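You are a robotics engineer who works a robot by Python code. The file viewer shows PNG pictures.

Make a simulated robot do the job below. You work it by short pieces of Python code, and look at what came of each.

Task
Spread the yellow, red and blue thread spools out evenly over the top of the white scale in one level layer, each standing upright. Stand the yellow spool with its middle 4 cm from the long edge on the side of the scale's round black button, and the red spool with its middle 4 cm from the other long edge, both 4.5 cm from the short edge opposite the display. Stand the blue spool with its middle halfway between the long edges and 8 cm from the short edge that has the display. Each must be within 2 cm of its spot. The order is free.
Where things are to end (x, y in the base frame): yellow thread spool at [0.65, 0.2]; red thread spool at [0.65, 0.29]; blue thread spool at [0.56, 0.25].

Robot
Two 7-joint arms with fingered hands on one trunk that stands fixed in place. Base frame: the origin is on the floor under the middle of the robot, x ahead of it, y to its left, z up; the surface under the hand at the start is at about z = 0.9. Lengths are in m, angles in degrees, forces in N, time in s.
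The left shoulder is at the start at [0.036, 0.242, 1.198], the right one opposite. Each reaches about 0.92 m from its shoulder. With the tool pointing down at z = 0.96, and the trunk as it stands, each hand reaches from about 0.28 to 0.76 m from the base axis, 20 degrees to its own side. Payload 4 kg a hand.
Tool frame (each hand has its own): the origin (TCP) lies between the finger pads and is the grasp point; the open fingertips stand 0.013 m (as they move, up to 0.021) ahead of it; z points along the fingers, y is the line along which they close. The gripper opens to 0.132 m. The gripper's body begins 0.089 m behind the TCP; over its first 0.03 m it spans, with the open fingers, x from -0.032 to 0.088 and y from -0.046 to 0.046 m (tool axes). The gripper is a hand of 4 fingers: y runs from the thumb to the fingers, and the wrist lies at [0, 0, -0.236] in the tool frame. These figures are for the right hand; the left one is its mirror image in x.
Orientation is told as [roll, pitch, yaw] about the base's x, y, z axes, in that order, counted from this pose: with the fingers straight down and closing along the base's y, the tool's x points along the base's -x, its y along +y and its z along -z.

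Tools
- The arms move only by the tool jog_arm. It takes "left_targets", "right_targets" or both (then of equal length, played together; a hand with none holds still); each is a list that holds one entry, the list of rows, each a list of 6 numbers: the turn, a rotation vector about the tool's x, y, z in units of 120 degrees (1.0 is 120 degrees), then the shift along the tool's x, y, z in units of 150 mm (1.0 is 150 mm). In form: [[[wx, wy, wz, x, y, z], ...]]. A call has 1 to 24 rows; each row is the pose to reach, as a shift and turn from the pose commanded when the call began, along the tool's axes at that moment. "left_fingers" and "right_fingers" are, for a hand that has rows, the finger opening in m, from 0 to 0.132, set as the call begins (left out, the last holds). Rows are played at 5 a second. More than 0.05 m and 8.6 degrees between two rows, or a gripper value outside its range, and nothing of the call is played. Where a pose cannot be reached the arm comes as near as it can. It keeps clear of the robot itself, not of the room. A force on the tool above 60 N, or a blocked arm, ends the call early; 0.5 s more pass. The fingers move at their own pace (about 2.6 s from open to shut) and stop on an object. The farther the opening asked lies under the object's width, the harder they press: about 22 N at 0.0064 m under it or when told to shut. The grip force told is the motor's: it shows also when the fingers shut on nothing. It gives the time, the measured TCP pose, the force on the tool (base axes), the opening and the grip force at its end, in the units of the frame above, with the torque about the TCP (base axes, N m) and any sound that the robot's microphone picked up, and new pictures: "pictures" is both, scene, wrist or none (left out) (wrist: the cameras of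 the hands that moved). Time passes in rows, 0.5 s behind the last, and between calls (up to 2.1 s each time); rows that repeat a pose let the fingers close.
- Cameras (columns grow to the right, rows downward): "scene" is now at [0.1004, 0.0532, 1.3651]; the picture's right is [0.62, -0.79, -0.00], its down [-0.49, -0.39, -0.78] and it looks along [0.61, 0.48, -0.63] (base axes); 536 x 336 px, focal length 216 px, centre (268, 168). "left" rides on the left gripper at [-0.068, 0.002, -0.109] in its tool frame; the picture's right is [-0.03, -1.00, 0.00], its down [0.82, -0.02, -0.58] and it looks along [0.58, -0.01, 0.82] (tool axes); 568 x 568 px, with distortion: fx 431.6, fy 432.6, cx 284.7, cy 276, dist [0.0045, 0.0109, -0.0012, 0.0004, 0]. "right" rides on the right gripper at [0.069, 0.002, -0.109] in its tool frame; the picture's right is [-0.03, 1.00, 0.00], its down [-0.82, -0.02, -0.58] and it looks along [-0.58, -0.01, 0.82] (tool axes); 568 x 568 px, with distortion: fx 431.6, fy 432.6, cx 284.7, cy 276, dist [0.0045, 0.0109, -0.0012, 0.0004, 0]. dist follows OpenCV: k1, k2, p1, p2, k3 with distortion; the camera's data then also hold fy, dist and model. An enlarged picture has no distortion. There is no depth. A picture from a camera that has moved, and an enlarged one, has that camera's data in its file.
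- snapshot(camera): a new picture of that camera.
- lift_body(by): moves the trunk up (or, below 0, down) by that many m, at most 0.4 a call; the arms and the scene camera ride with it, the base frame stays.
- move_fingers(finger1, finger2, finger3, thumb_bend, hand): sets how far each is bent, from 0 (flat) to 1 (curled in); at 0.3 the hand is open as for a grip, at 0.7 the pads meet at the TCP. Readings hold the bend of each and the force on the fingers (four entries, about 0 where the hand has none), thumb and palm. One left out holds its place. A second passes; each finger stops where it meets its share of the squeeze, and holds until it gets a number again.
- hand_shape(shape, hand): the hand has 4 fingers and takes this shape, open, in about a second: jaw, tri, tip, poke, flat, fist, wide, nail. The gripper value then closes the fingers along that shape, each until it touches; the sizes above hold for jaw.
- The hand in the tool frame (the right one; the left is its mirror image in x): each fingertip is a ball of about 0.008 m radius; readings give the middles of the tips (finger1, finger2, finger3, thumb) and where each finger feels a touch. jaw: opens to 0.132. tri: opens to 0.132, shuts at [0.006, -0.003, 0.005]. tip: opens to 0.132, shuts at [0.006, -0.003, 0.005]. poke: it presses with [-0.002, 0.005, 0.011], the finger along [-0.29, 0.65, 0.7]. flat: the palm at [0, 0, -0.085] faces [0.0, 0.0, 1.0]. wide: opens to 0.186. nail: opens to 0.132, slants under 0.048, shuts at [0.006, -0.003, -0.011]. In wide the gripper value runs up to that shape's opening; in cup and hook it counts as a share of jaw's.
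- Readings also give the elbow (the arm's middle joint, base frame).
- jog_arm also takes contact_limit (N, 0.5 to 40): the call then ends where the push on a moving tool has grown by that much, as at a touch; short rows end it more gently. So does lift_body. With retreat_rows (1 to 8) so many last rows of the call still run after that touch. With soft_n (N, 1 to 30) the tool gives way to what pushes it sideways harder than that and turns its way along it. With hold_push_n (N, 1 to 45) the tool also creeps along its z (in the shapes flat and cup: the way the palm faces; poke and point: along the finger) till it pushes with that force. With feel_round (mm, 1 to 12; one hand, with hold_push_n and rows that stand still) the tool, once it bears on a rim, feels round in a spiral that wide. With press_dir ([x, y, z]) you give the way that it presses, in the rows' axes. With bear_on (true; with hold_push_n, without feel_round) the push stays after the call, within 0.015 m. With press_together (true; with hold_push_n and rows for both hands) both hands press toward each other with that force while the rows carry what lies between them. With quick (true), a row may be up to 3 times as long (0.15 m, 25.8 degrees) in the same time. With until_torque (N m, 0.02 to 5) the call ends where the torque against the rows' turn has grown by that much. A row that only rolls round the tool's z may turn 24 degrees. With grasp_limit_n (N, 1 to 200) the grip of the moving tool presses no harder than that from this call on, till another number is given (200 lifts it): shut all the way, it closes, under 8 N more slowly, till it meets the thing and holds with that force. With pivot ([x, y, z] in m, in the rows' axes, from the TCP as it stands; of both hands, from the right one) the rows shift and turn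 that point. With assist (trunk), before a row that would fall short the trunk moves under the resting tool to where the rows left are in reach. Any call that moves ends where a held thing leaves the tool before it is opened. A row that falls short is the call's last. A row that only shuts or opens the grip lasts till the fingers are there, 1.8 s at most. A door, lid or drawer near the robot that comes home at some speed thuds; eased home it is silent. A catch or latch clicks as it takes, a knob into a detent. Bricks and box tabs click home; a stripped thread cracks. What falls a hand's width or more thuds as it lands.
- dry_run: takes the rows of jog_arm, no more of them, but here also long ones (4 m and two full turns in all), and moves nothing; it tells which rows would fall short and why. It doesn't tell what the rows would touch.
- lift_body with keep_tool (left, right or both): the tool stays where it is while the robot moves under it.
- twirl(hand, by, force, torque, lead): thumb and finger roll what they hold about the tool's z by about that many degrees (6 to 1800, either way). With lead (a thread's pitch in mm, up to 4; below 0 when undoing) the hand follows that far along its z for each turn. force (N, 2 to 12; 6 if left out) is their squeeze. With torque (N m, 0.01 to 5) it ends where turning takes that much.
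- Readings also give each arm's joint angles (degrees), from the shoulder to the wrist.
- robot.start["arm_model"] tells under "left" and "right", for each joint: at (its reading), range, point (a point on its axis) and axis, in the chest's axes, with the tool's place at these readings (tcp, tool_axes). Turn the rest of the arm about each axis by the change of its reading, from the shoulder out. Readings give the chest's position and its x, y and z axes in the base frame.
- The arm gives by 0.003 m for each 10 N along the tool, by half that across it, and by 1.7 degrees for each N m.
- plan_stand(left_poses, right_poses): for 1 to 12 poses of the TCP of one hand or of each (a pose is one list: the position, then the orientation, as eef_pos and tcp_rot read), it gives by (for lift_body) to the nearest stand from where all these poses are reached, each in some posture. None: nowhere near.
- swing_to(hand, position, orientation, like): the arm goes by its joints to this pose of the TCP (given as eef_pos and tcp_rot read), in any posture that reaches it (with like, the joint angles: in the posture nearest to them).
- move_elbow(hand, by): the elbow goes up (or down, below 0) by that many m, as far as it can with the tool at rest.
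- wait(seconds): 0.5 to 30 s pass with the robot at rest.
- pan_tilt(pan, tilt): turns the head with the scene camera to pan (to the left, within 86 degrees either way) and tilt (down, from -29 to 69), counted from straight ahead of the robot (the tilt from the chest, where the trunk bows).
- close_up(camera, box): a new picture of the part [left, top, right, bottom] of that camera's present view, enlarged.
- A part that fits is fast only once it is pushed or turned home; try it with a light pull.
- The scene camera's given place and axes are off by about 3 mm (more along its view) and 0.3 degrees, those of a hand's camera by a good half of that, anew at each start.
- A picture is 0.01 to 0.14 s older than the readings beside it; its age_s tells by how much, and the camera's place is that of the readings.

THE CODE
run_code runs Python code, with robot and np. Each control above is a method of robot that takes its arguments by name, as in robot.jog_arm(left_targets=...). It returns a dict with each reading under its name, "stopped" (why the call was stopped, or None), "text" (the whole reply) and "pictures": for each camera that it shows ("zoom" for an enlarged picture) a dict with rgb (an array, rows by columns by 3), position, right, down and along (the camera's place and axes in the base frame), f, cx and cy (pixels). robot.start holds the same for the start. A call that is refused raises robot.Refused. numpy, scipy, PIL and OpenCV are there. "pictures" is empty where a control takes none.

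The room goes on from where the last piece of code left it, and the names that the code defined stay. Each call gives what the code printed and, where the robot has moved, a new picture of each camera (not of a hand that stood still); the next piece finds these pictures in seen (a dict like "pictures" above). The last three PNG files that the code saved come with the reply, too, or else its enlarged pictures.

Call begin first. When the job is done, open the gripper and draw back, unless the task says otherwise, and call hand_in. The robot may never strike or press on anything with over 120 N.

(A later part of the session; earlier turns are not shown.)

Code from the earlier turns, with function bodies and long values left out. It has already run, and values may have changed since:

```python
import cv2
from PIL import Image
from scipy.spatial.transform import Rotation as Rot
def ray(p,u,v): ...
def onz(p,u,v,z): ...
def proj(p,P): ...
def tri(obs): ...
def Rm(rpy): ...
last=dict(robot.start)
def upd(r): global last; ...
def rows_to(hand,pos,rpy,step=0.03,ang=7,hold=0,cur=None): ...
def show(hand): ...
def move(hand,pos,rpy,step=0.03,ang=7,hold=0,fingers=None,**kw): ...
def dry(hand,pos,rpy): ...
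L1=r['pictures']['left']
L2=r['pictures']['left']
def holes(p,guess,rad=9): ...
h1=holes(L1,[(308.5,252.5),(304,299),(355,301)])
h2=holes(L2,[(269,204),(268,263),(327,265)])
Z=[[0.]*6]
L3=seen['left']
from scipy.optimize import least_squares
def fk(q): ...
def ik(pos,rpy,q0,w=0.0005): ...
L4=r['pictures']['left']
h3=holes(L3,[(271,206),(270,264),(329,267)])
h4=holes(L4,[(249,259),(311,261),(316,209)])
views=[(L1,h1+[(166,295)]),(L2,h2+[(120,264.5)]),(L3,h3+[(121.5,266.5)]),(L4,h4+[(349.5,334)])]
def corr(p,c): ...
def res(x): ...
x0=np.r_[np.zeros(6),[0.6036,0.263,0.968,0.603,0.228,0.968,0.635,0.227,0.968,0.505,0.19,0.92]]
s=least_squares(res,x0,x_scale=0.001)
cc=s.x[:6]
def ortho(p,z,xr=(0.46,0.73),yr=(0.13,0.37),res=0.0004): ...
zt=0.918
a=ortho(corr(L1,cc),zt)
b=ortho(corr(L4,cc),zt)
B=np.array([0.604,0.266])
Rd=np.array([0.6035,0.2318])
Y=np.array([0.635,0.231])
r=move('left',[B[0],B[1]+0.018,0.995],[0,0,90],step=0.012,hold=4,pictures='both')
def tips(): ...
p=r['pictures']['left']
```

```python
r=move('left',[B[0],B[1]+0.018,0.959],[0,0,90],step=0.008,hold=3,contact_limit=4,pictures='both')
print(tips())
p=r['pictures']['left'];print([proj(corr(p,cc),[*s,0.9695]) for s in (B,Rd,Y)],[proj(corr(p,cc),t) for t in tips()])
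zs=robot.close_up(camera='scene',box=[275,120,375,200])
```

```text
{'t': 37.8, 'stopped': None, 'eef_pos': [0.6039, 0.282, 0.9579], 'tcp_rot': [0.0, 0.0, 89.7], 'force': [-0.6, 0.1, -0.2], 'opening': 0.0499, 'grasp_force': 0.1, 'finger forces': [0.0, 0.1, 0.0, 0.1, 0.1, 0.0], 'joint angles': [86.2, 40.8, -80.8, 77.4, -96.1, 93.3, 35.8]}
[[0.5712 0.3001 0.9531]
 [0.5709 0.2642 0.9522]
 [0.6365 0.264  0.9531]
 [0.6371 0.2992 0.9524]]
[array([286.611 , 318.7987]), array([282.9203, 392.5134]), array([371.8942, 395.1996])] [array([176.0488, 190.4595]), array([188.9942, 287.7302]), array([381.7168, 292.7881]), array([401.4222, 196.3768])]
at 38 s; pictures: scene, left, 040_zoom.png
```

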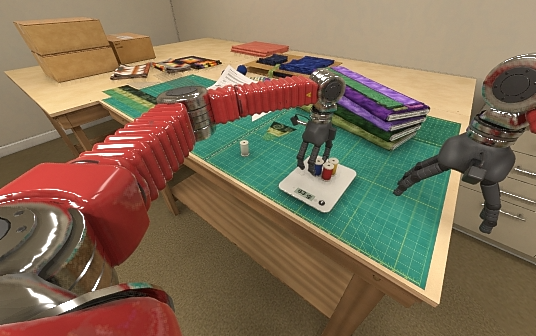

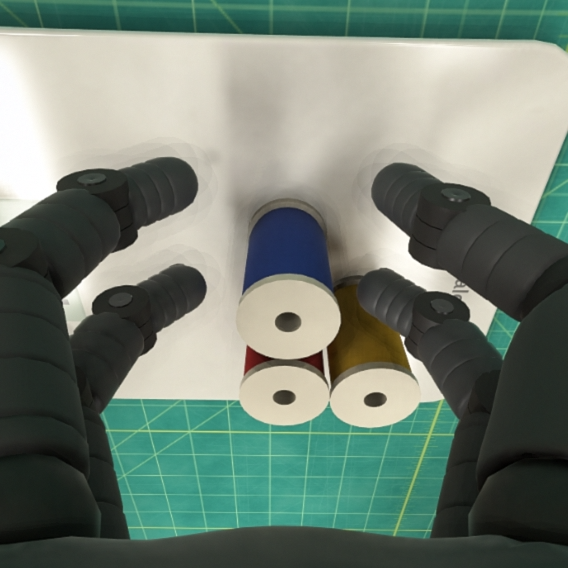

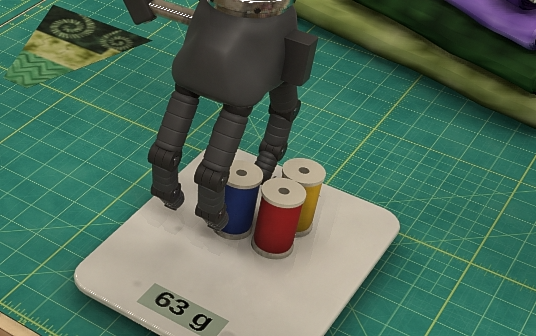

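```python
def intool(p,u,v,z):
    P=onz(corr(p,cc),u,v,z);return P,Rm(last['left_tcp_rot']).T@(P-np.array(last['left_eef_pos']))
print(intool(p,288,322,0.9695))
r=upd(robot.jog_arm(left_targets=[Z*8],left_fingers=0.02,grasp_limit_n=5,pictures='both'));show('left')
print(r['text'][:900])
zs=robot.close_up(camera='scene',box=[275,120,375,200])
```

```text
(array([0.6045, 0.2647, 0.9695]), array([ 0.0173, -0.0007, -0.0116]))
{'t': 40.8, 'stopped': None, 'eef_pos': [0.6039, 0.2821, 0.958], 'tcp_rot': [0.0, 0.0, 89.6], 'force': [0.0, -0.6, 0.1], 'opening': 0.0227, 'grasp_force': 5.0, 'finger forces': [0.0, 4.0, 4.0, 0.0, 0.1, 0.0], 'joint angles': [86.2, 40.7, -80.8, 77.4, -96.1, 93.3, 35.8]}
t: 40.8
left_eef_pos: [0.6039, 0.2821, 0.958]
left_tcp_rot: [0.0, 0.0, 89.6]
left_force: [0.0, -0.6, 0.1]
left_mean force: [-0.04, 0.12, -0.01]
left_moment: [0.02, -0.04, 0.0]
left_opening: 0.0227
left_grasp_force: 5.0
left_shape: jaw
left_bend: [0.68, 0.62, 0.62, 0.64]
left_finger forces: [0.0, 4.0, 4.0, 0.0, 0.1, 0.0]
left_fingertips: [[-0.0178, 0.0134, 0.0032], [0.018, 0.0208, 0.0046], [0.0178, -0.0213, 0.0056], [-0.0178, -0.0141, 0.0044]]
left_touch: [-, [0.0171, 0.0144, 0.0044], [0.0175, -0.0152, 0.0052], -]
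left_joint angles: [86.2, 40.7, -80.8, 77.4, -96.1, 93.3, 35.8]
left_elbow: [0.3185, 0.4502, 1.18]
right_eef_pos: [0.5424, -0.0286, 1.0454]
right_tcp_rot: [0.0, 0.0, 0.0]
right_force: [0.4, -0.2, 0.4]
right_mean force: [0.06, -0.16, -0.03]
right_moment: [0.01, 0.0, 0.01]
right_opening: 0.1318
right_grasp_force: 0.1
right_shape: jaw
right_bend: [0.3, 0.3, 0.3, 0.3]
right_finger f
at 41 s; pictures: scene, left, 043_zoom.png
```

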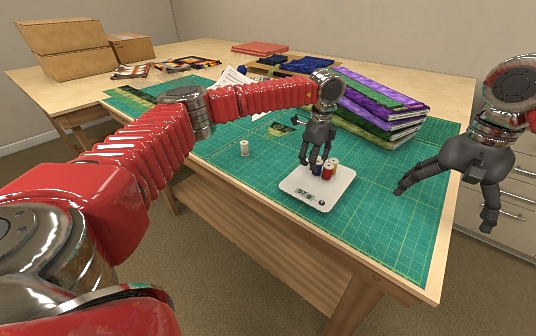

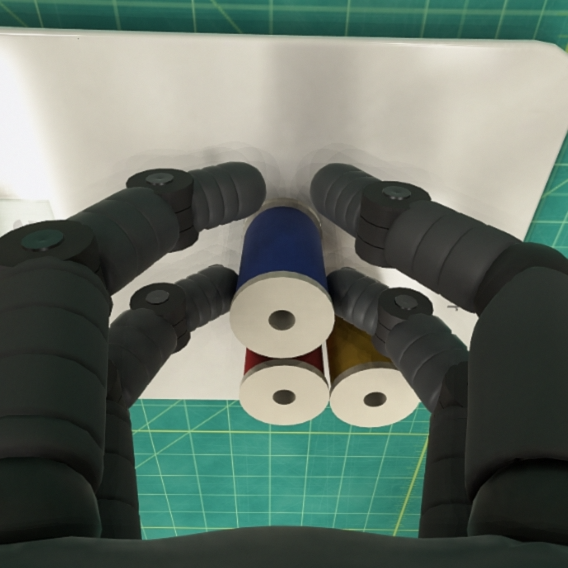

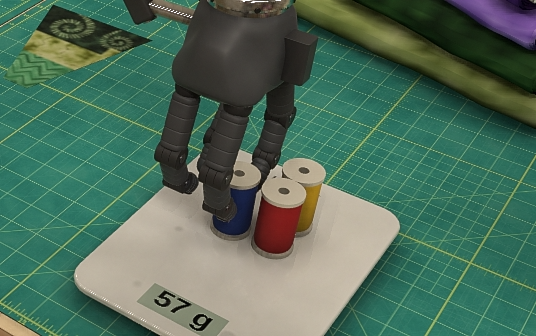

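```python
r=move('left',[0.6035,0.284,0.973],[0,0,89.6],step=0.005,hold=3,pictures='both')
print(last['left_fingertips'],last.get('left_touch'))
zs=robot.close_up(camera='scene',box=[275,120,375,200])
```

```text
{'t': 42.3, 'stopped': None, 'eef_pos': [0.6031, 0.2869, 0.9733], 'tcp_rot': [0.0, 0.0, 89.7], 'force': [0.0, 0.3, -0.4], 'opening': 0.0227, 'grasp_force': 4.7, 'finger forces': [0.0, 4.0, 4.0, 0.1, 0.0, 0.1], 'joint angles': [87.4, 40.9, -80.3, 77.4, -95.5, 94.7, 35.6]}
[[-0.0178, 0.0134, 0.0032], [0.018, 0.0208, 0.0046], [0.0178, -0.0213, 0.0056], [-0.0178, -0.0141, 0.0044]] [None, [0.0172, 0.015, 0.0043], [0.0165, -0.0157, 0.0049], None]
at 42 s; pictures: scene, left, 046_zoom.png
```

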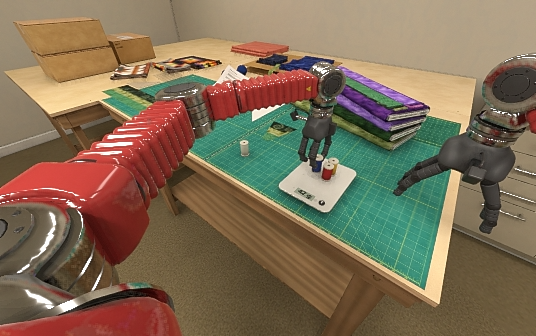

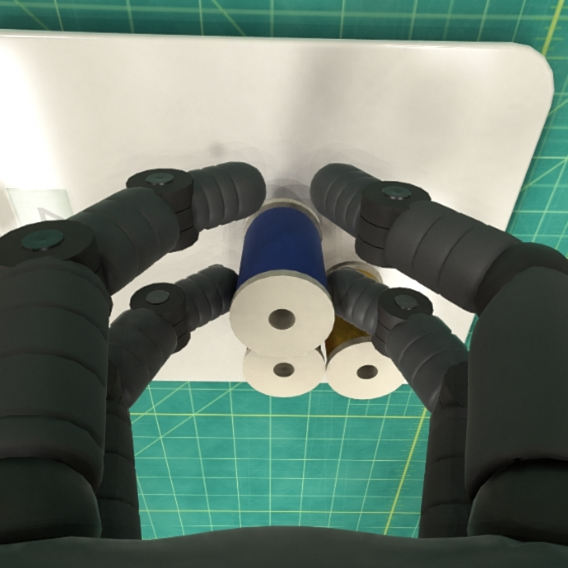

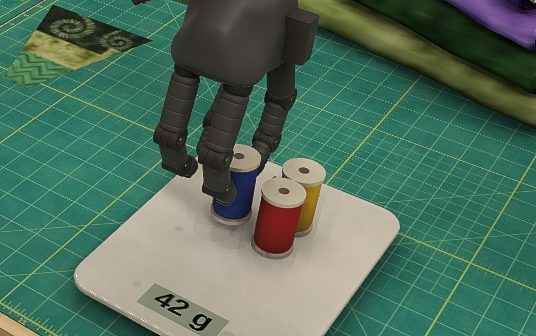

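```python
def at(xy,z,yaw,off):
    o=Rm([0,0,yaw])@np.array([off[0],off[1],0]);return [xy[0]-o[0],xy[1]-o[1],z]
off=(0.0168,0.0)
r=move('left',at((0.555,0.275),0.973,89.7,off),[0,0,89.7],step=0.008)
r=move('left',at((0.555,0.27),0.973,150,off),[0,0,150],step=0.008,ang=5)
r=move('left',at((0.5595,0.2495),0.970,150,off),[0,0,150],step=0.006,hold=3,pictures='both')
print(last['left_fingertips'],last.get('left_touch'),tips())
zs=robot.close_up(camera='scene',box=[265,125,365,205])
```

```text
{'t': 44.0, 'stopped': None, 'eef_pos': [0.5556, 0.2909, 0.973], 'tcp_rot': [-0.1, 0.0, 89.7], 'force': [-1.5, -0.3, -0.8], 'opening': 0.0227, 'grasp_force': 4.8, 'finger forces': [0.0, 4.0, 4.0, 0.0, 0.0, 0.0], 'joint angles': [86.1, 48.0, -79.5, 90.5, -94.7, 95.1, 41.7]}
{'t': 47.0, 'stopped': None, 'eef_pos': [0.5398, 0.2758, 0.9738], 'tcp_rot': [0.2, -0.3, 150.4], 'force': [-0.5, 0.0, 0.3], 'opening': 0.0227, 'grasp_force': 4.9, 'finger forces': [0.0, 4.0, 4.0, 0.1, 0.0, 0.0], 'joint angles': [84.7, 48.3, -78.2, 94.5, -94.9, 96.1, 105.7]}
{'t': 48.5, 'stopped': None, 'eef_pos': [0.546, 0.2583, 0.9692], 'tcp_rot': [0.0, 0.3, 149.7], 'force': [-0.5, 0.5, -0.8], 'opening': 0.0227, 'grasp_force': 4.9, 'finger forces': [0.0, 4.1, 4.0, 0.0, 0.0, 0.0], 'joint angles': [84.4, 46.1, -78.3, 94.0, -95.7, 95.5, 106.7]}
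[[-0.0178, 0.0134, 0.0032], [0.018, 0.0208, 0.0046], [0.0178, -0.0213, 0.0056], [-0.0178, -0.0141, 0.0044]] [None, [0.0171, 0.0156, 0.0049], [0.0171, -0.0151, 0.0052], None] [[0.5239 0.2557 0.9659]
 [0.5511 0.2312 0.9647]
 [0.5721 0.2677 0.9637]
 [0.5378 0.2794 0.9647]]
at 49 s; pictures: scene, left, 051_zoom.png
```

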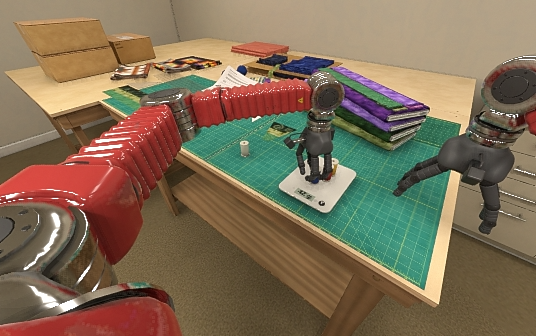

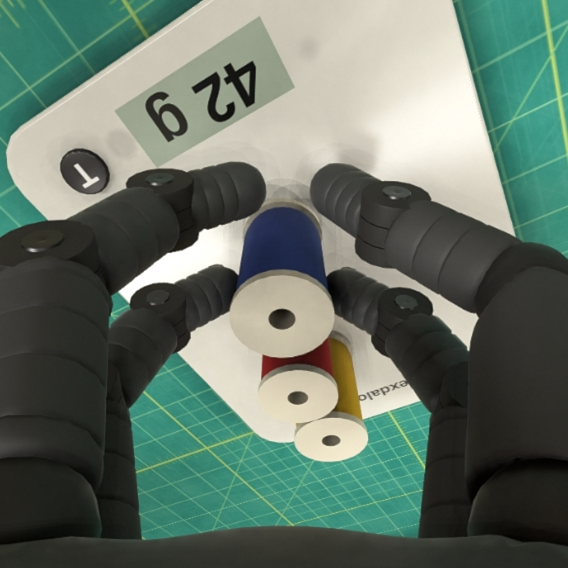

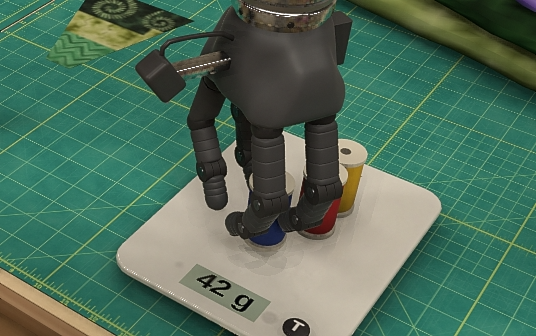

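```python
r=move('left',at((0.5595,0.2495),0.9578,150,off),[0,0,150],step=0.002,hold=3,contact_limit=2,pictures='both')
print(r['text'][:400])
```

```text
{'t': 50.5, 'stopped': None, 'eef_pos': [0.5443, 0.2593, 0.9573], 'tcp_rot': [-0.3, -0.3, 150.3], 'force': [-1.1, 0.7, 0.1], 'opening': 0.0227, 'grasp_force': 5.3, 'finger forces': [0.0, 4.0, 4.0, 0.0, 0.0, 0.1], 'joint angles': [85.3, 46.0, -80.8, 93.9, -95.3, 94.1, 107.5]}
t: 50.5
left_eef_pos: [0.5443, 0.2593, 0.9573]
left_tcp_rot: [-0.3, -0.3, 150.3]
left_force: [-1.1, 0.7, 0.1]
left_mean force: [0.27, -0.03, -0.47]
left_moment: [-0.04, -0.01, -0.02]
left_opening: 0.0227
left_grasp_force: 5.3
left_shape: jaw
left_bend: [0.68, 0.62, 0.62, 0.64]
left_finger forces: [0.0, 4.0, 4.0, 0.0, 0.0, 0.1]
left_fingertips: [[-0.0178, 0.0134, 0.0032], [0.018, 0.0208, 0.0046], [
at 51 s; pictures: scene, left
```

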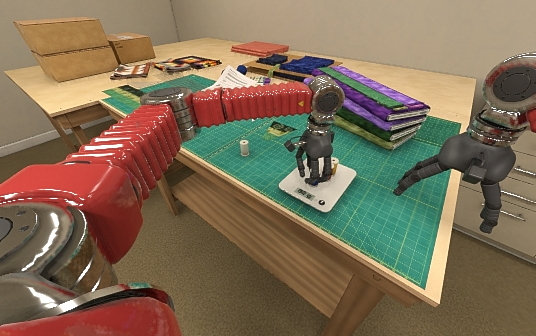

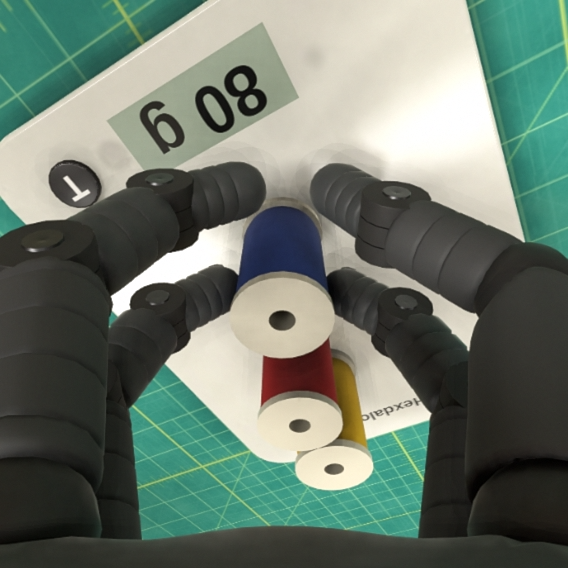

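```python
r=upd(robot.jog_arm(left_targets=[Z*5],left_fingers=0.052));show('left');print(last['left_fingertips'])
pp=np.array(last['left_eef_pos'])
if last['left_opening']>0.045:
    r=move('left',[pp[0],pp[1],1.04],None,step=0.012,hold=2,pictures='both')
zs=robot.close_up(camera='scene',box=[265,125,365,205])
```

```text
{'t': 52.3, 'stopped': None, 'eef_pos': [0.5442, 0.2594, 0.9572], 'tcp_rot': [-0.3, -0.3, 150.3], 'force': [0.5, -0.7, 0.2], 'opening': 0.0521, 'grasp_force': 0.0, 'finger forces': [0.0, 0.1, 0.1, 0.0, 0.1, 0.0], 'joint angles': [85.3, 46.1, -80.8, 93.9, -95.3, 94.1, 107.5]}
[[-0.0184, 0.034, 0.0049], [0.0177, 0.0335, 0.0051], [0.0184, -0.0338, 0.0045], [-0.0184, -0.0337, 0.0049]]
{'t': 54.2, 'stopped': None, 'eef_pos': [0.5453, 0.2579, 1.0414], 'tcp_rot': [-0.3, -0.3, 150.3], 'force': [0.1, -0.2, -0.7], 'opening': 0.0521, 'grasp_force': 0.0, 'finger forces': [0.1, 0.0, 0.1, 0.1, 0.1, 0.0], 'joint angles': [92.1, 45.1, -77.1, 92.8, -90.3, 102.3, 107.9]}
at 54 s; pictures: scene, left, 057_zoom.png
```

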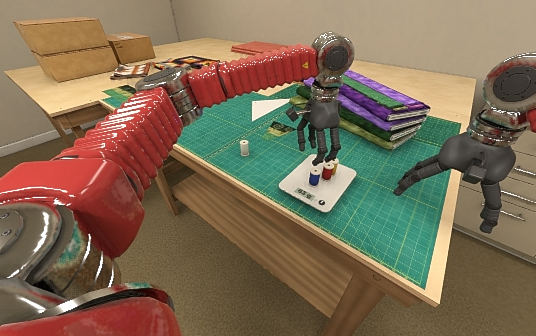

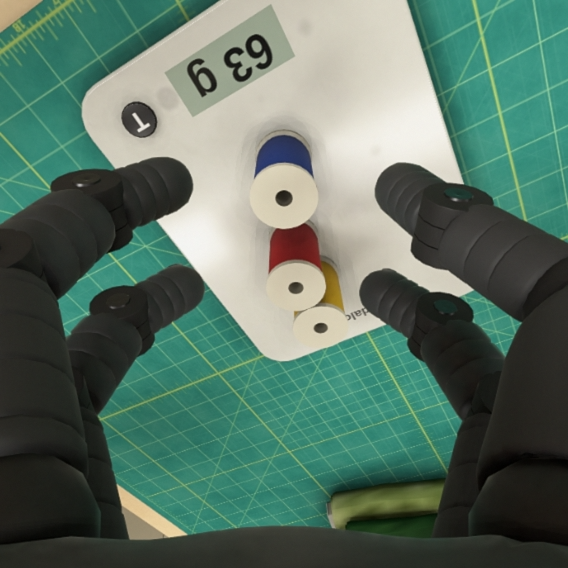

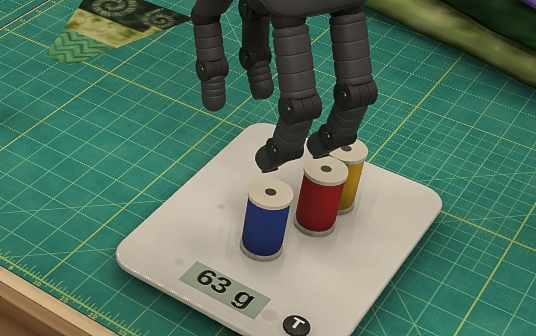

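```python
p=r['pictures']['left']
for h in holes(p,[(284,198),(295,288),(320,328)],rad=8): print(intool(p,*h,0.9695)[0])
sc=robot.start['pictures']['scene']
print('fabric',[onz(sc,u,v,z) for u,v,z in [(388,148,0.9),(292,103,0.9),(340,124,0.9),(392,108,1.02),(318,68,1.02)]])
r=move('left',at(Y,1.04,0,(0.0178,0)),[0,0,0],ang=7.5,hold=1)
r=move('left',at(Y,0.995,0,(0.0178,0)),[0,0,0],step=0.012,hold=4,pictures='both')
print(tips())
p=r['pictures']['left'];print([proj(corr(p,cc),[*s,0.9695]) for s in (Rd,Y)])
```

```text
[0.5559 0.2512 0.9695]
[0.6039 0.2324 0.9695]
[0.6357 0.2318 0.9695]
fabric [array([0.935 , 0.1212, 0.9   ]), array([1.075 , 0.6549, 0.9   ]), array([1.0067, 0.3486, 0.9   ]), array([1.0211, 0.1692, 1.02  ]), array([1.3592, 0.6677, 1.02  ])]
{'t': 59.1, 'stopped': None, 'eef_pos': [0.6522, 0.2338, 1.0387], 'tcp_rot': [-0.4, 0.2, -0.2], 'force': [0.2, -1.0, 0.3], 'opening': 0.0521, 'grasp_force': 0.0, 'finger forces': [0.1, 0.1, 0.1, 0.0, 0.0, 0.1], 'joint angles': [94.7, 27.5, -79.7, 59.7, -94.0, 100.0, -58.1]}
{'t': 60.7, 'stopped': None, 'eef_pos': [0.6526, 0.2301, 0.9947], 'tcp_rot': [-0.1, -0.2, -0.1], 'force': [-0.2, 0.6, -0.2], 'opening': 0.0521, 'grasp_force': 0.0, 'finger forces': [0.1, 0.0, 0.0, 0.0, 0.1, 0.0], 'joint angles': [91.0, 27.9, -80.8, 61.4, -95.7, 96.0, -57.1]}
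[[0.6711 0.2641 0.9898]
 [0.635  0.2636 0.9895]
 [0.6342 0.1963 0.9902]
 [0.671  0.1964 0.9899]]
[array([273.3167, 320.4198]), array([276.1508, 256.6361])]
at 61 s; pictures: scene, left
```

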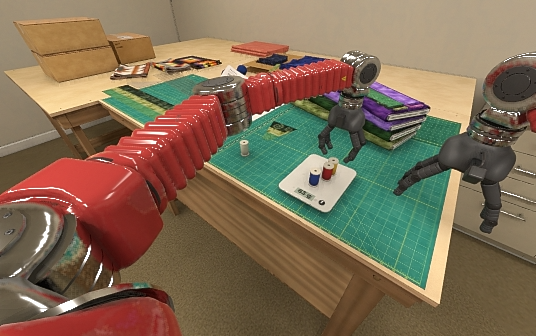

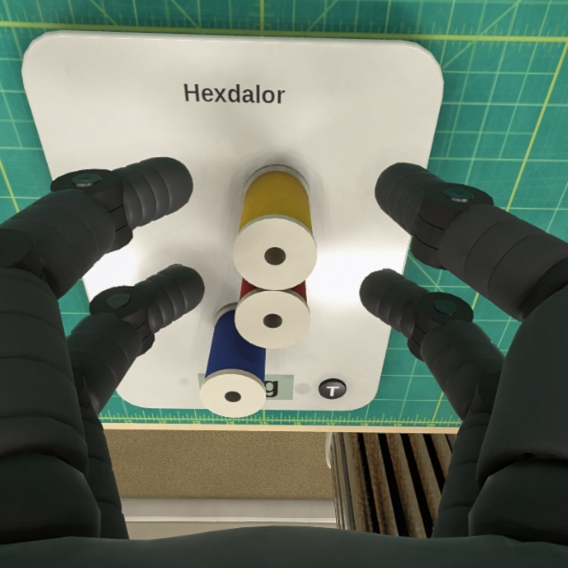

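```python
h=holes(p,[(274.5,256)],rad=11)[0];P,t=intool(p,*h,0.9695);print(P,t)
r=move('left',at(P[:2],0.9585,0,(0.0175,-0.0002)),[0,0,0],step=0.008,hold=3,contact_limit=4,pictures='both')
p=r['pictures']['left'];g=proj(corr(p,cc),P);h=holes(p,[g],rad=13)[0];print(g,h,intool(p,*h,0.9695))
```

```text
[0.6354 0.2316 0.9695] [0.0172 0.0015 0.0251]
{'t': 63.3, 'stopped': None, 'eef_pos': [0.6527, 0.2302, 0.9603], 'tcp_rot': [0.3, 0.0, 0.4], 'force': [-1.1, -0.8, -0.2], 'opening': 0.0521, 'grasp_force': 0.0, 'finger forces': [0.1, 0.1, 0.0, 0.0, 0.1, 0.0], 'joint angles': [88.3, 27.8, -81.8, 61.0, -96.9, 93.3, -57.0]}
[278.7088 315.7459] (np.float64(276.98090692124106), np.float64(317.36515513126494)) (array([0.6348, 0.2321, 0.9695]), array([ 0.0179,  0.0021, -0.0092]))
at 63 s; pictures: scene, left
```

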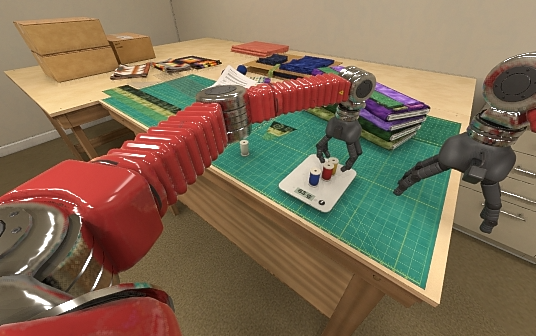

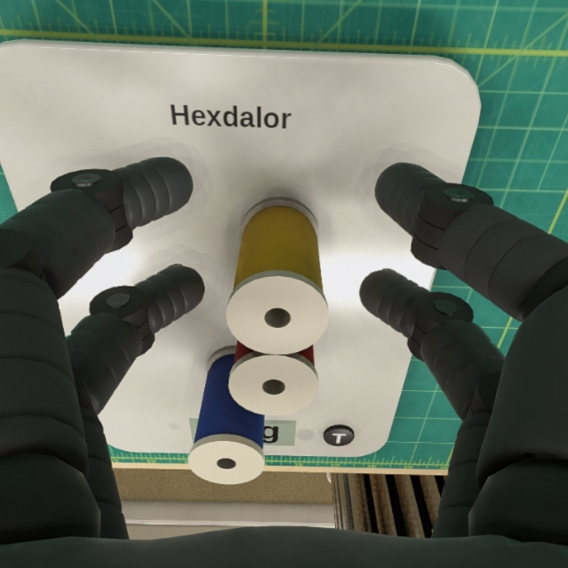

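```python
def nudge(d,n=1,hold=3,**kw):
    rows=[[0,0,0]+[float(x)*k/n/0.15 for x in d] for k in range(1,n+1)];rows+=[rows[-1]]*hold
    r=upd(robot.jog_arm(left_targets=[rows],**kw));show('left');return r
r=nudge([0,0.0016,0.0015],pictures='wrist')
p=r['pictures']['left'];h=holes(p,[(282,320)],rad=13)[0];print(h,intool(p,*h,0.9695))
r=upd(robot.jog_arm(left_targets=[Z*8],left_fingers=0.02,grasp_limit_n=5,pictures='both'));show('left');print(last['left_fingertips'],last.get('left_touch'))
zs=robot.close_up(camera='scene',box=[275,125,375,205])
```

```text
{'t': 64.2, 'stopped': None, 'eef_pos': [0.6529, 0.2316, 0.9578], 'tcp_rot': [0.2, 0.0, 0.3], 'force': [0.8, -0.4, -0.3], 'opening': 0.0521, 'grasp_force': 0.1, 'finger forces': [0.1, 0.0, 0.0, 0.1, 0.0, 0.1], 'joint angles': [88.0, 28.0, -81.8, 61.0, -96.9, 93.0, -57.2]}
(np.float64(281.5364705882353), np.float64(323.3929411764706)) (array([0.6333, 0.2314, 0.9695]), array([ 0.0196, -0.    , -0.0117]))
{'t': 67.4, 'stopped': None, 'eef_pos': [0.6529, 0.2315, 0.9579], 'tcp_rot': [0.2, 0.0, 0.3], 'force': [-0.1, 0.5, 0.7], 'opening': 0.023, 'grasp_force': 5.2, 'finger forces': [0.0, 4.6, 4.5, 0.1, 0.0, 0.0], 'joint angles': [88.0, 28.0, -81.8, 61.0, -96.9, 93.0, -57.2]}
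[[-0.0177, 0.012, 0.0031], [0.018, 0.0205, 0.0055], [0.0177, -0.0207, 0.0049], [-0.0175, -0.0138, 0.0031]] [None, [0.017, 0.0159, 0.0047], [0.0169, -0.0162, 0.0048], None]
at 67 s; pictures: scene, left, 066_zoom.png
```

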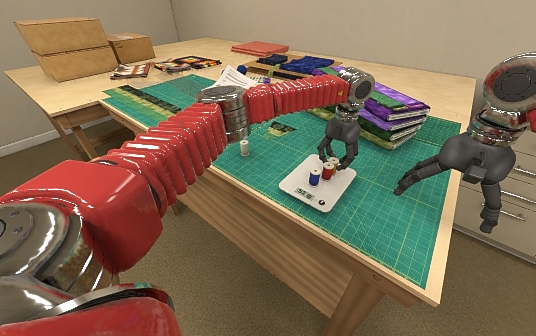

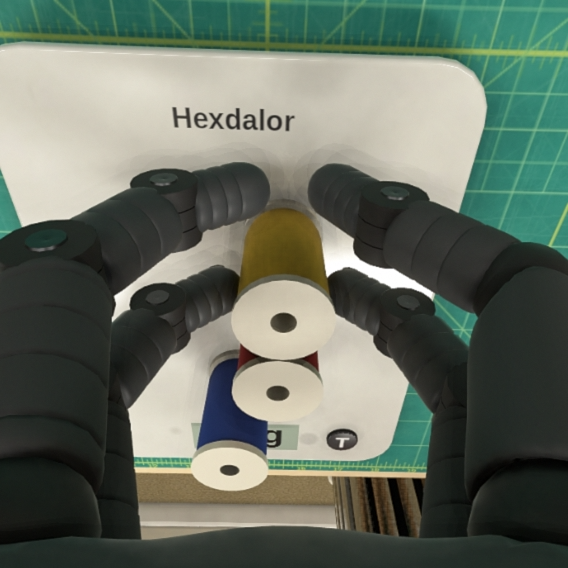

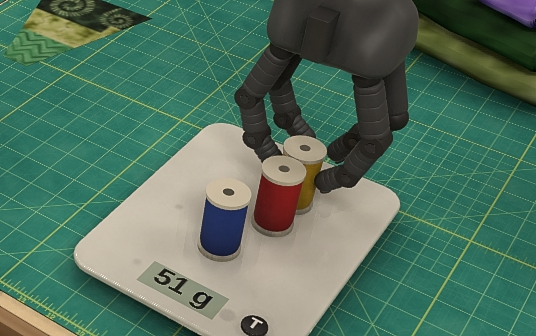

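```python
off=(0.018,0.0)
r=nudge([-0.006,0,-0.013],n=4,hold=1,pictures='wrist')
h=holes(r['pictures']['left'],[(283,322)],rad=13)[0];print(h)
if abs(h[0]-283)<6 and abs(h[1]-322)<8:
    r=move('left',at((0.653,0.204),0.969,0,off),[0,0,0],step=0.006,hold=3,pictures='both')
print(last['left_fingertips'],last.get('left_touch'))
zs=robot.close_up(camera='scene',box=[275,125,375,205])
```

```text
{'t': 68.6, 'stopped': None, 'eef_pos': [0.6593, 0.2329, 0.9712], 'tcp_rot': [0.1, 0.0, 0.3], 'force': [0.9, 0.5, -0.5], 'opening': 0.023, 'grasp_force': 5.1, 'finger forces': [0.1, 4.5, 4.4, 0.0, 0.1, 0.0], 'joint angles': [89.3, 26.8, -81.5, 58.5, -96.6, 94.0, -58.5]}
(np.float64(283.2700228832952), np.float64(322.0091533180778))
{'t': 70.5, 'stopped': None, 'eef_pos': [0.67, 0.2042, 0.9693], 'tcp_rot': [0.2, 0.3, -0.2], 'force': [0.6, 0.4, -0.7], 'opening': 0.023, 'grasp_force': 5.6, 'finger forces': [0.0, 4.5, 4.5, 0.0, 0.1, 0.0], 'joint angles': [89.5, 21.5, -81.9, 52.8, -96.9, 93.6, -59.3]}
[[-0.0177, 0.012, 0.0031], [0.018, 0.0205, 0.0055], [0.0177, -0.0207, 0.0049], [-0.0175, -0.0138, 0.0031]] [None, [0.0173, 0.0147, 0.0048], [0.0163, -0.016, 0.0047], None]
at 71 s; pictures: scene, left, 070_zoom.png
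```

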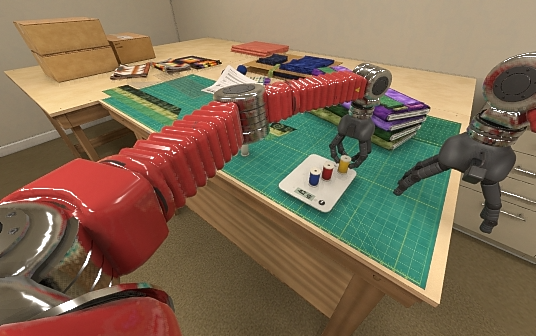

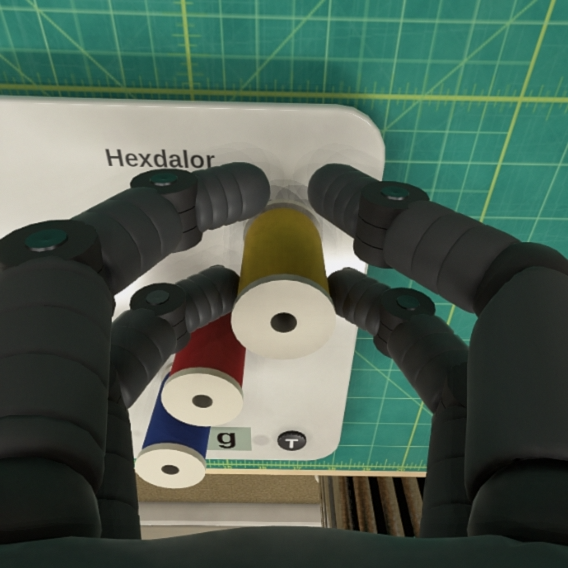

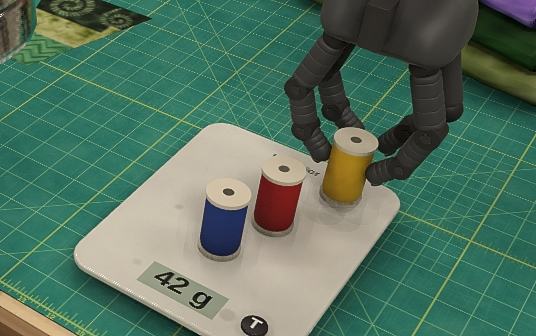

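```python
r=move('left',at((0.653,0.204),0.9575,0,off),[0,0,0],step=0.002,hold=3,contact_limit=2,pictures='both')
zs=robot.close_up(camera='scene',box=[275,125,375,205])
```

```text
{'t': 72.5, 'stopped': "stopped in row 8 (left hand): the force on the tool changed by as much as was asked; the commanded pose now lies on the row's line, as far along as the tool got", 'eef_pos': [0.6703, 0.2039, 0.9585], 'tcp_rot': [-0.3, 0.0, -0.1], 'force': [0.3, 0.3, 0.5], 'opening': 0.023, 'grasp_force': 5.1, 'finger forces': [0.0, 4.6, 4.8, 0.0, 0.0, 0.1], 'joint angles': [88.6, 21.7, -81.9, 52.8, -97.1, 92.3, -59.5]}
at 73 s; pictures: scene, left, 073_zoom.png
```

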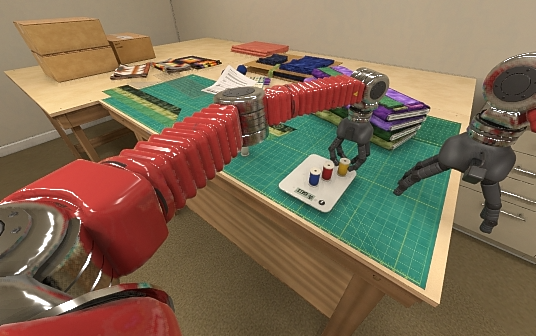

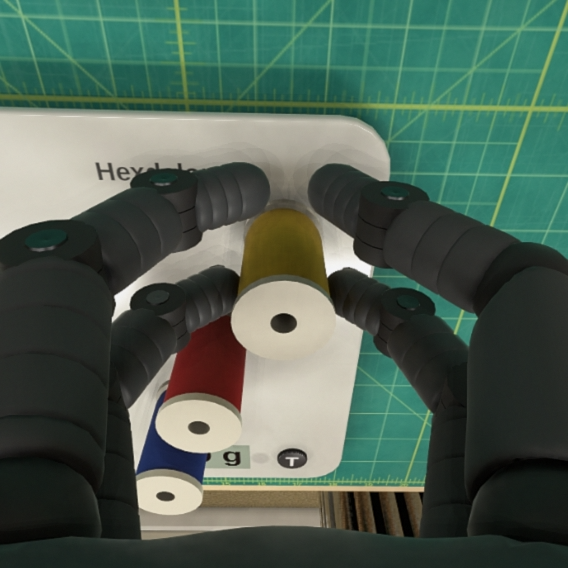

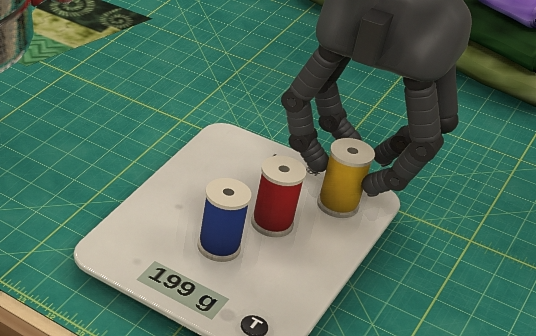

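```python
r=upd(robot.jog_arm(left_targets=[Z*5],left_fingers=0.052));show('left')
pp=np.array(last['left_eef_pos'])
if last['left_opening']>0.045:
    r=move('left',[pp[0],pp[1],1.04],None,step=0.012,hold=2,pictures='both')
zs=robot.close_up(camera='scene',box=[275,125,375,205])
```

```text
{'t': 74.5, 'stopped': None, 'eef_pos': [0.6706, 0.2035, 0.9583], 'tcp_rot': [-0.3, -0.1, -0.1], 'force': [-0.8, -0.2, -0.1], 'opening': 0.0514, 'grasp_force': 0.0, 'finger forces': [0.0, 0.0, 0.1, 0.0, 0.0, 0.1], 'joint angles': [88.6, 21.6, -81.9, 52.8, -97.1, 92.3, -59.5]}
{'t': 76.4, 'stopped': None, 'eef_pos': [0.6697, 0.2038, 1.0406], 'tcp_rot': [-0.3, -0.1, -0.1], 'force': [0.5, 1.1, -1.0], 'opening': 0.0514, 'grasp_force': 0.1, 'finger forces': [0.0, 0.0, 0.0, 0.0, 0.0, 0.0], 'joint angles': [95.4, 21.1, -80.3, 51.8, -94.7, 99.4, -59.7]}
at 76 s; pictures: scene, left, 077_zoom.png
```

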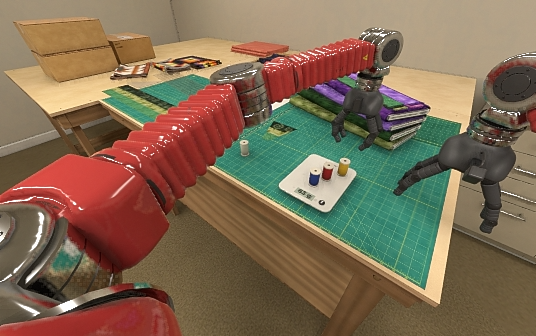

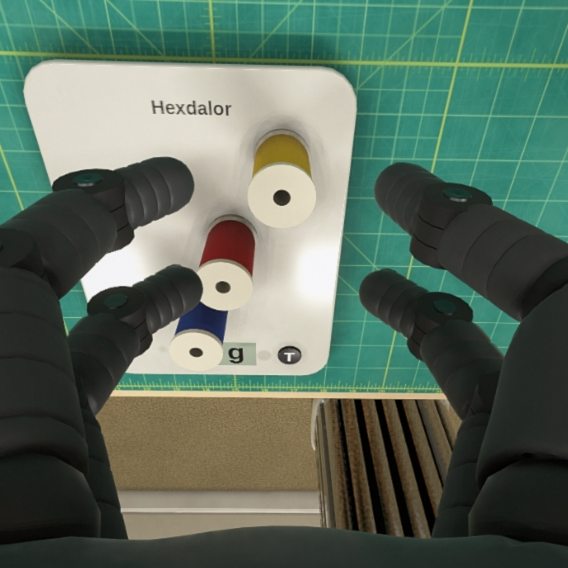

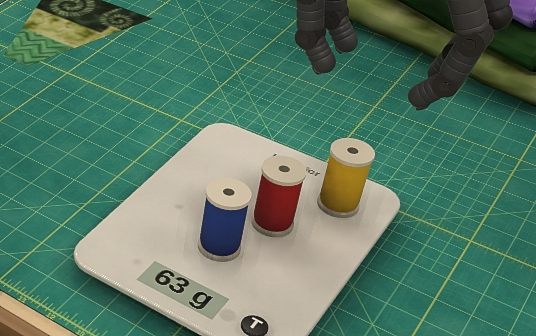

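```python
p=r['pictures']['left']
for h in holes(p,[(282,198),(222,287),(195,352)],rad=7): print(intool(p,*h,0.9695)[0])
r=move('left',[Rd[0],Rd[1],1.03],[0,0,-26],step=0.02,hold=1)
r=move('left',[Rd[0],Rd[1],0.995],[0,0,-26],step=0.012,hold=4,pictures='both')
p=r['pictures']['left'];g=proj(corr(p,cc),[*Rd,0.9695]);h=holes(p,[g],rad=11)[0];P,t=intool(p,*h,0.9695);print(g,h,P,t);print(tips())
```

```text
[0.6552 0.203  0.9695]
[0.6036 0.2331 0.9695]
[0.5552 0.252  0.9695]
{'t': 77.9, 'stopped': None, 'eef_pos': [0.6028, 0.233, 1.0298], 'tcp_rot': [0.0, 0.1, -26.3], 'force': [0.0, -0.2, -0.5], 'opening': 0.0514, 'grasp_force': 0.1, 'finger forces': [0.1, 0.0, 0.0, 0.1, 0.0, 0.1], 'joint angles': [92.9, 35.1, -79.6, 76.7, -92.6, 100.1, -74.8]}
{'t': 79.3, 'stopped': None, 'eef_pos': [0.6047, 0.2314, 0.9939], 'tcp_rot': [0.0, 0.1, -26.2], 'force': [0.9, 0.2, -0.1], 'opening': 0.0514, 'grasp_force': 0.0, 'finger forces': [0.0, 0.1, 0.1, 0.0, 0.0, 0.0], 'joint angles': [89.9, 35.4, -80.6, 77.2, -94.3, 96.9, -74.8]}
[283.0263 220.5115] (np.float64(279.78851174934726), np.float64(217.91906005221932)) [0.6049 0.2324 0.9695] [0.0002 0.001  0.0244]
[[0.6362 0.2537 0.9885]
 [0.6036 0.2696 0.9891]
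 [0.5734 0.2087 0.9889]
 [0.6057 0.1934 0.9886]]
at 79 s; pictures: scene, left
```

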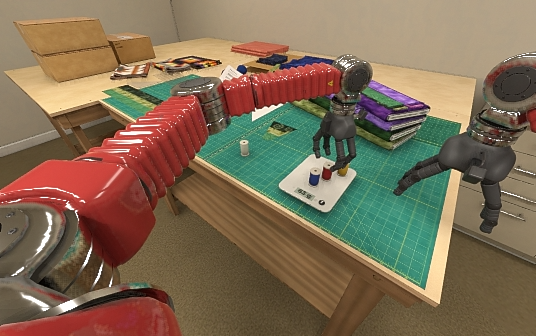

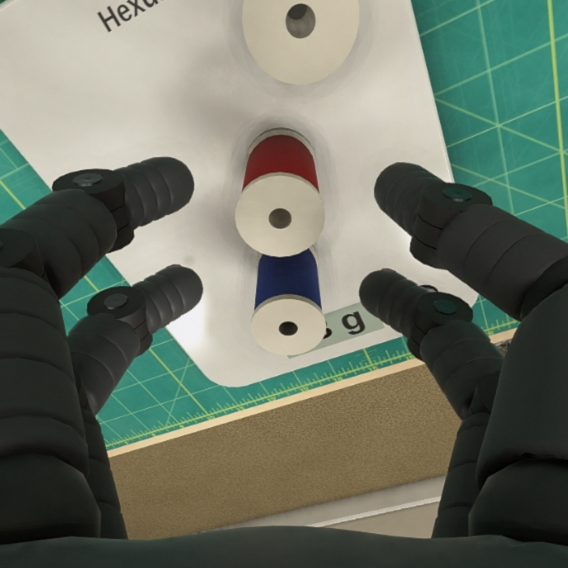

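```python
L6=p
h6=holes(L6,[(288,328)],rad=8)+holes(L6,[(280,218)],rad=11)+holes(L6,[(300,21)],rad=16)
print(h6)
for z in [0.9695,0.972,0.975]:
    print(z,[intool(L6,*h,z)[0][:2] for h in h6],intool(L6,*h6[1],z)[1])
print(tri([(corr(v,cc),*hs[1]) for v,hs in views]+[(corr(L6,cc),*h6[1])]))
r=nudge([0.0,0.001,0.036],n=5,hold=3,contact_limit=4,pictures='both')
p=r['pictures']['left'];g=proj(corr(p,cc),P);h=holes(p,[g],rad=14)[0];print(g,h,[intool(p,*h,z) for z in (0.9695,0.972)])
```

```text
[(np.float64(287.72850678733033), np.float64(328.0452488687783)), (np.float64(279.78851174934726), np.float64(217.91906005221932)), (np.float64(300.0665859564165), np.float64(20.43946731234867))]
0.9695 [array([0.5564, 0.2513]), array([0.6049, 0.2324]), array([0.6568, 0.2021])] [0.0002 0.001  0.0244]
0.972 [array([0.5585, 0.2504]), array([0.6061, 0.2318]), array([0.657 , 0.2021])] [-0.0011  0.001   0.0219]
0.975 [array([0.561 , 0.2493]), array([0.6075, 0.2311]), array([0.6573, 0.2021])] [-0.0027  0.001   0.0189]
(array([0.6039, 0.232 , 0.9693]), [array([0.3, 0.1]), array([ 0.7, -0.6]), array([ 0.4, -0.1]), array([-0.5, -0.1]), array([2.3, 1.5])])
{'t': 81.5, 'stopped': None, 'eef_pos': [0.6063, 0.2318, 0.9592], 'tcp_rot': [0.0, 0.1, -26.2], 'force': [0.6, 0.5, 1.7], 'opening': 0.0514, 'grasp_force': 0.0, 'finger forces': [0.0, 0.1, 0.0, 0.0, 0.0, 0.0], 'joint angles': [86.9, 35.2, -81.6, 76.9, -96.1, 93.6, -75.0]}
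[276.9302 280.3779] (np.float64(276.9865642994242), np.float64(283.7370441458733)) [(array([0.6038, 0.2329, 0.9695]), array([ 0.0027, -0.0001, -0.0103])), (array([0.6055, 0.2321, 0.972 ]), array([ 0.0009, -0.0001, -0.0128]))]
at 82 s; pictures: scene, left
```

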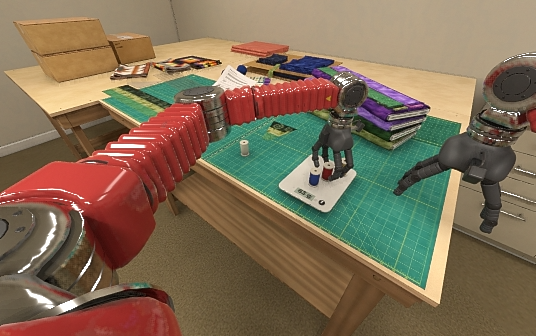

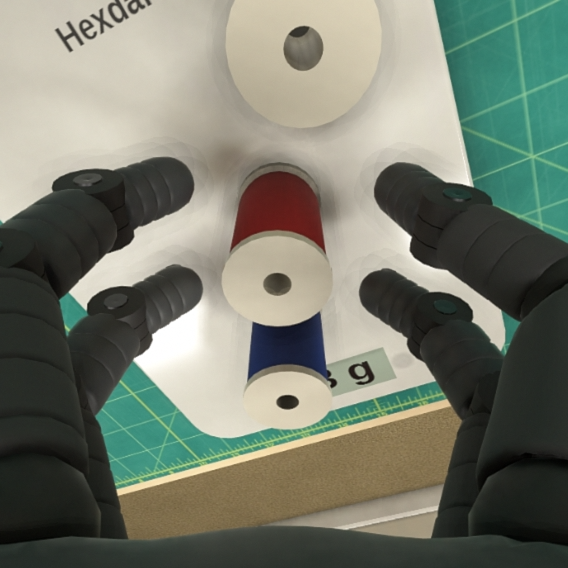

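```python
r=nudge([0.0018,0,0.0005],pictures='wrist')
p=r['pictures']['left'];h=holes(p,[(277,281)],rad=14)[0];print(h,intool(p,*h,0.9700))
r=upd(robot.jog_arm(left_targets=[Z*8],left_fingers=0.0,grasp_limit_n=5,pictures='both'));show('left');print(last['left_fingertips'],last.get('left_touch'))
zs=robot.close_up(camera='scene',box=[275,125,375,205])
```

```text
{'t': 82.4, 'stopped': None, 'eef_pos': [0.6053, 0.232, 0.9587], 'tcp_rot': [0.0, 0.1, -26.2], 'force': [-0.4, 0.0, 0.0], 'opening': 0.0514, 'grasp_force': 0.0, 'finger forces': [0.1, 0.1, 0.0, 0.1, 0.0, 0.0], 'joint angles': [86.9, 35.5, -81.6, 77.2, -96.1, 93.6, -74.9]}
(np.float64(278.93715341959336), np.float64(280.68946395563773)) (array([0.6037, 0.2318, 0.97  ]), array([ 0.0013, -0.0009, -0.0113]))
{'t': 85.8, 'stopped': None, 'eef_pos': [0.6054, 0.2319, 0.9587], 'tcp_rot': [0.0, 0.1, -26.2], 'force': [0.2, 0.1, 0.3], 'opening': 0.0057, 'grasp_force': 2.7, 'finger forces': [3.6, 2.7, 3.7, 0.1, 1.5, 0.0], 'joint angles': [86.9, 35.5, -81.6, 77.2, -96.1, 93.6, -74.9]}
[[-0.019, 0.0085, 0.0036], [0.0185, 0.0154, 0.0056], [0.0186, -0.0117, 0.0049], [-0.0189, -0.0064, 0.0042]] [[-0.0128, 0.0072, 0.0053], [0.0144, 0.009, 0.0049], [0.0131, -0.0085, 0.005], [-0.0155, -0.0019, 0.0041]]
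at 86 s; pictures: scene, left, 086_zoom.png
```

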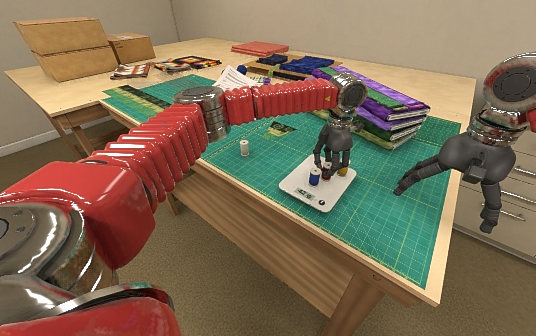

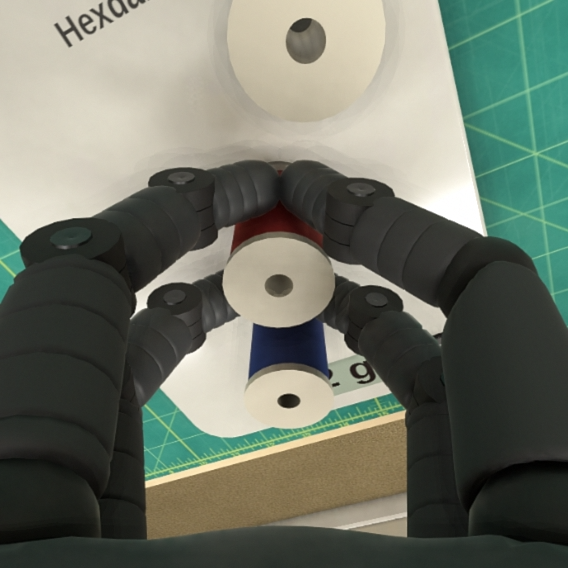

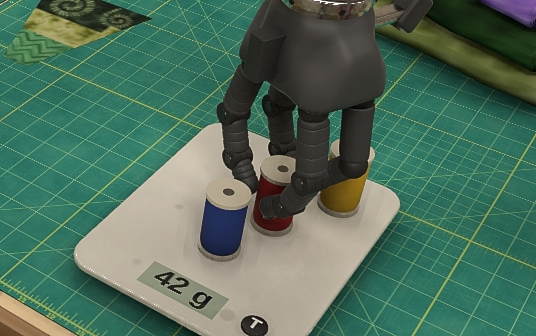

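```python
r=nudge([0,0,-0.016],n=4,hold=2,pictures='both');print(last['left_fingertips'],last.get('left_touch'))
p=r['pictures']['left'];h=holes(p,[(279,285)],rad=14)[0];print(h)
zs=robot.close_up(camera='scene',box=[275,125,375,205])
```

```text
{'t': 87.1, 'stopped': None, 'eef_pos': [0.6051, 0.232, 0.9732], 'tcp_rot': [0.0, 0.1, -26.2], 'force': [0.2, -0.4, 0.0], 'opening': 0.0057, 'grasp_force': 3.6, 'finger forces': [3.6, 2.7, 3.6, 0.0, 1.4, 0.0], 'joint angles': [88.1, 35.6, -81.0, 77.4, -95.4, 95.0, -74.9]}
[[-0.019, 0.0085, 0.0036], [0.0185, 0.0154, 0.0056], [0.0186, -0.0117, 0.0049], [-0.0189, -0.0064, 0.0042]] [[-0.0138, 0.0082, 0.0054], [0.0135, 0.0101, 0.0047], [0.0142, -0.0078, 0.0055], [-0.0149, -0.0009, 0.0045]]
(np.float64(278.5458015267176), np.float64(285.15076335877865))
at 87 s; pictures: scene, left, 089_zoom.png
```

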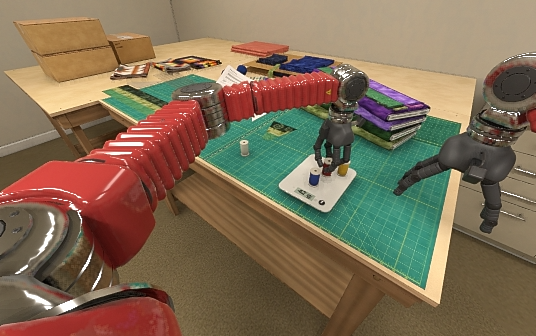

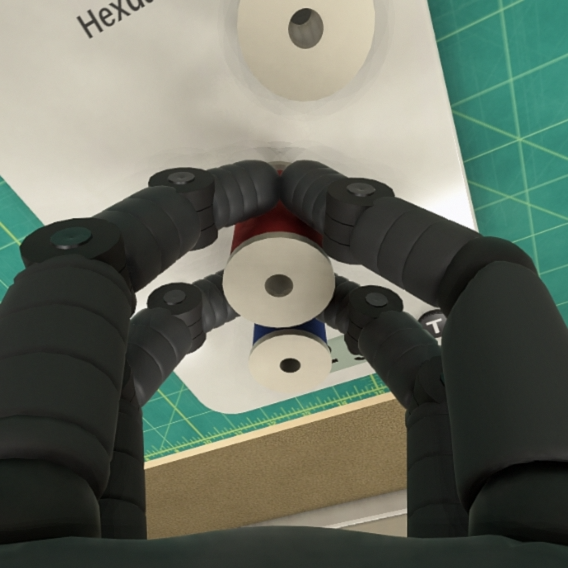

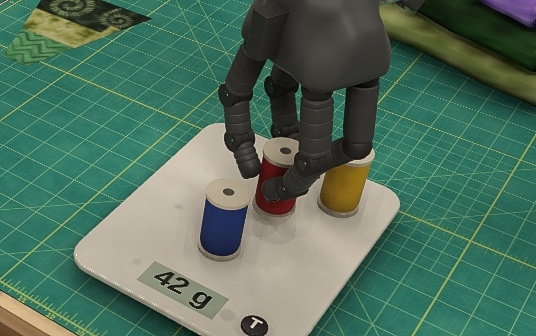

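```python
off=(0.0015,0.0)
r=nudge([0,0.07,0],n=9,hold=0)
r=move('left',at((0.653,0.293),0.971,-26,off),[0,0,-26],step=0.006,hold=3,pictures='both')
p=r['pictures']['left'];h=holes(p,[(279,285)],rad=14)[0];print(h)
zs=robot.close_up(camera='scene',box=[275,125,375,205])
```

```text
{'t': 89.3, 'stopped': None, 'eef_pos': [0.6347, 0.2957, 0.9729], 'tcp_rot': [0.0, 0.1, -26.3], 'force': [0.6, -0.4, -0.4], 'opening': 0.0057, 'grasp_force': 3.3, 'finger forces': [3.6, 2.8, 3.7, 0.0, 1.4, 0.1], 'joint angles': [88.6, 36.8, -81.0, 67.0, -95.8, 94.4, -86.5]}
{'t': 90.8, 'stopped': None, 'eef_pos': [0.6541, 0.2914, 0.9731], 'tcp_rot': [0.1, -0.4, -25.6], 'force': [-0.2, 0.5, -0.7], 'opening': 0.0057, 'grasp_force': 3.9, 'finger forces': [3.6, 2.8, 3.7, 0.0, 1.3, 0.1], 'joint angles': [89.0, 33.2, -81.1, 60.3, -96.5, 93.6, -89.1]}
(np.float64(278.61804222648755), np.float64(285.08253358925145))
at 91 s; pictures: scene, left, 093_zoom.png
```

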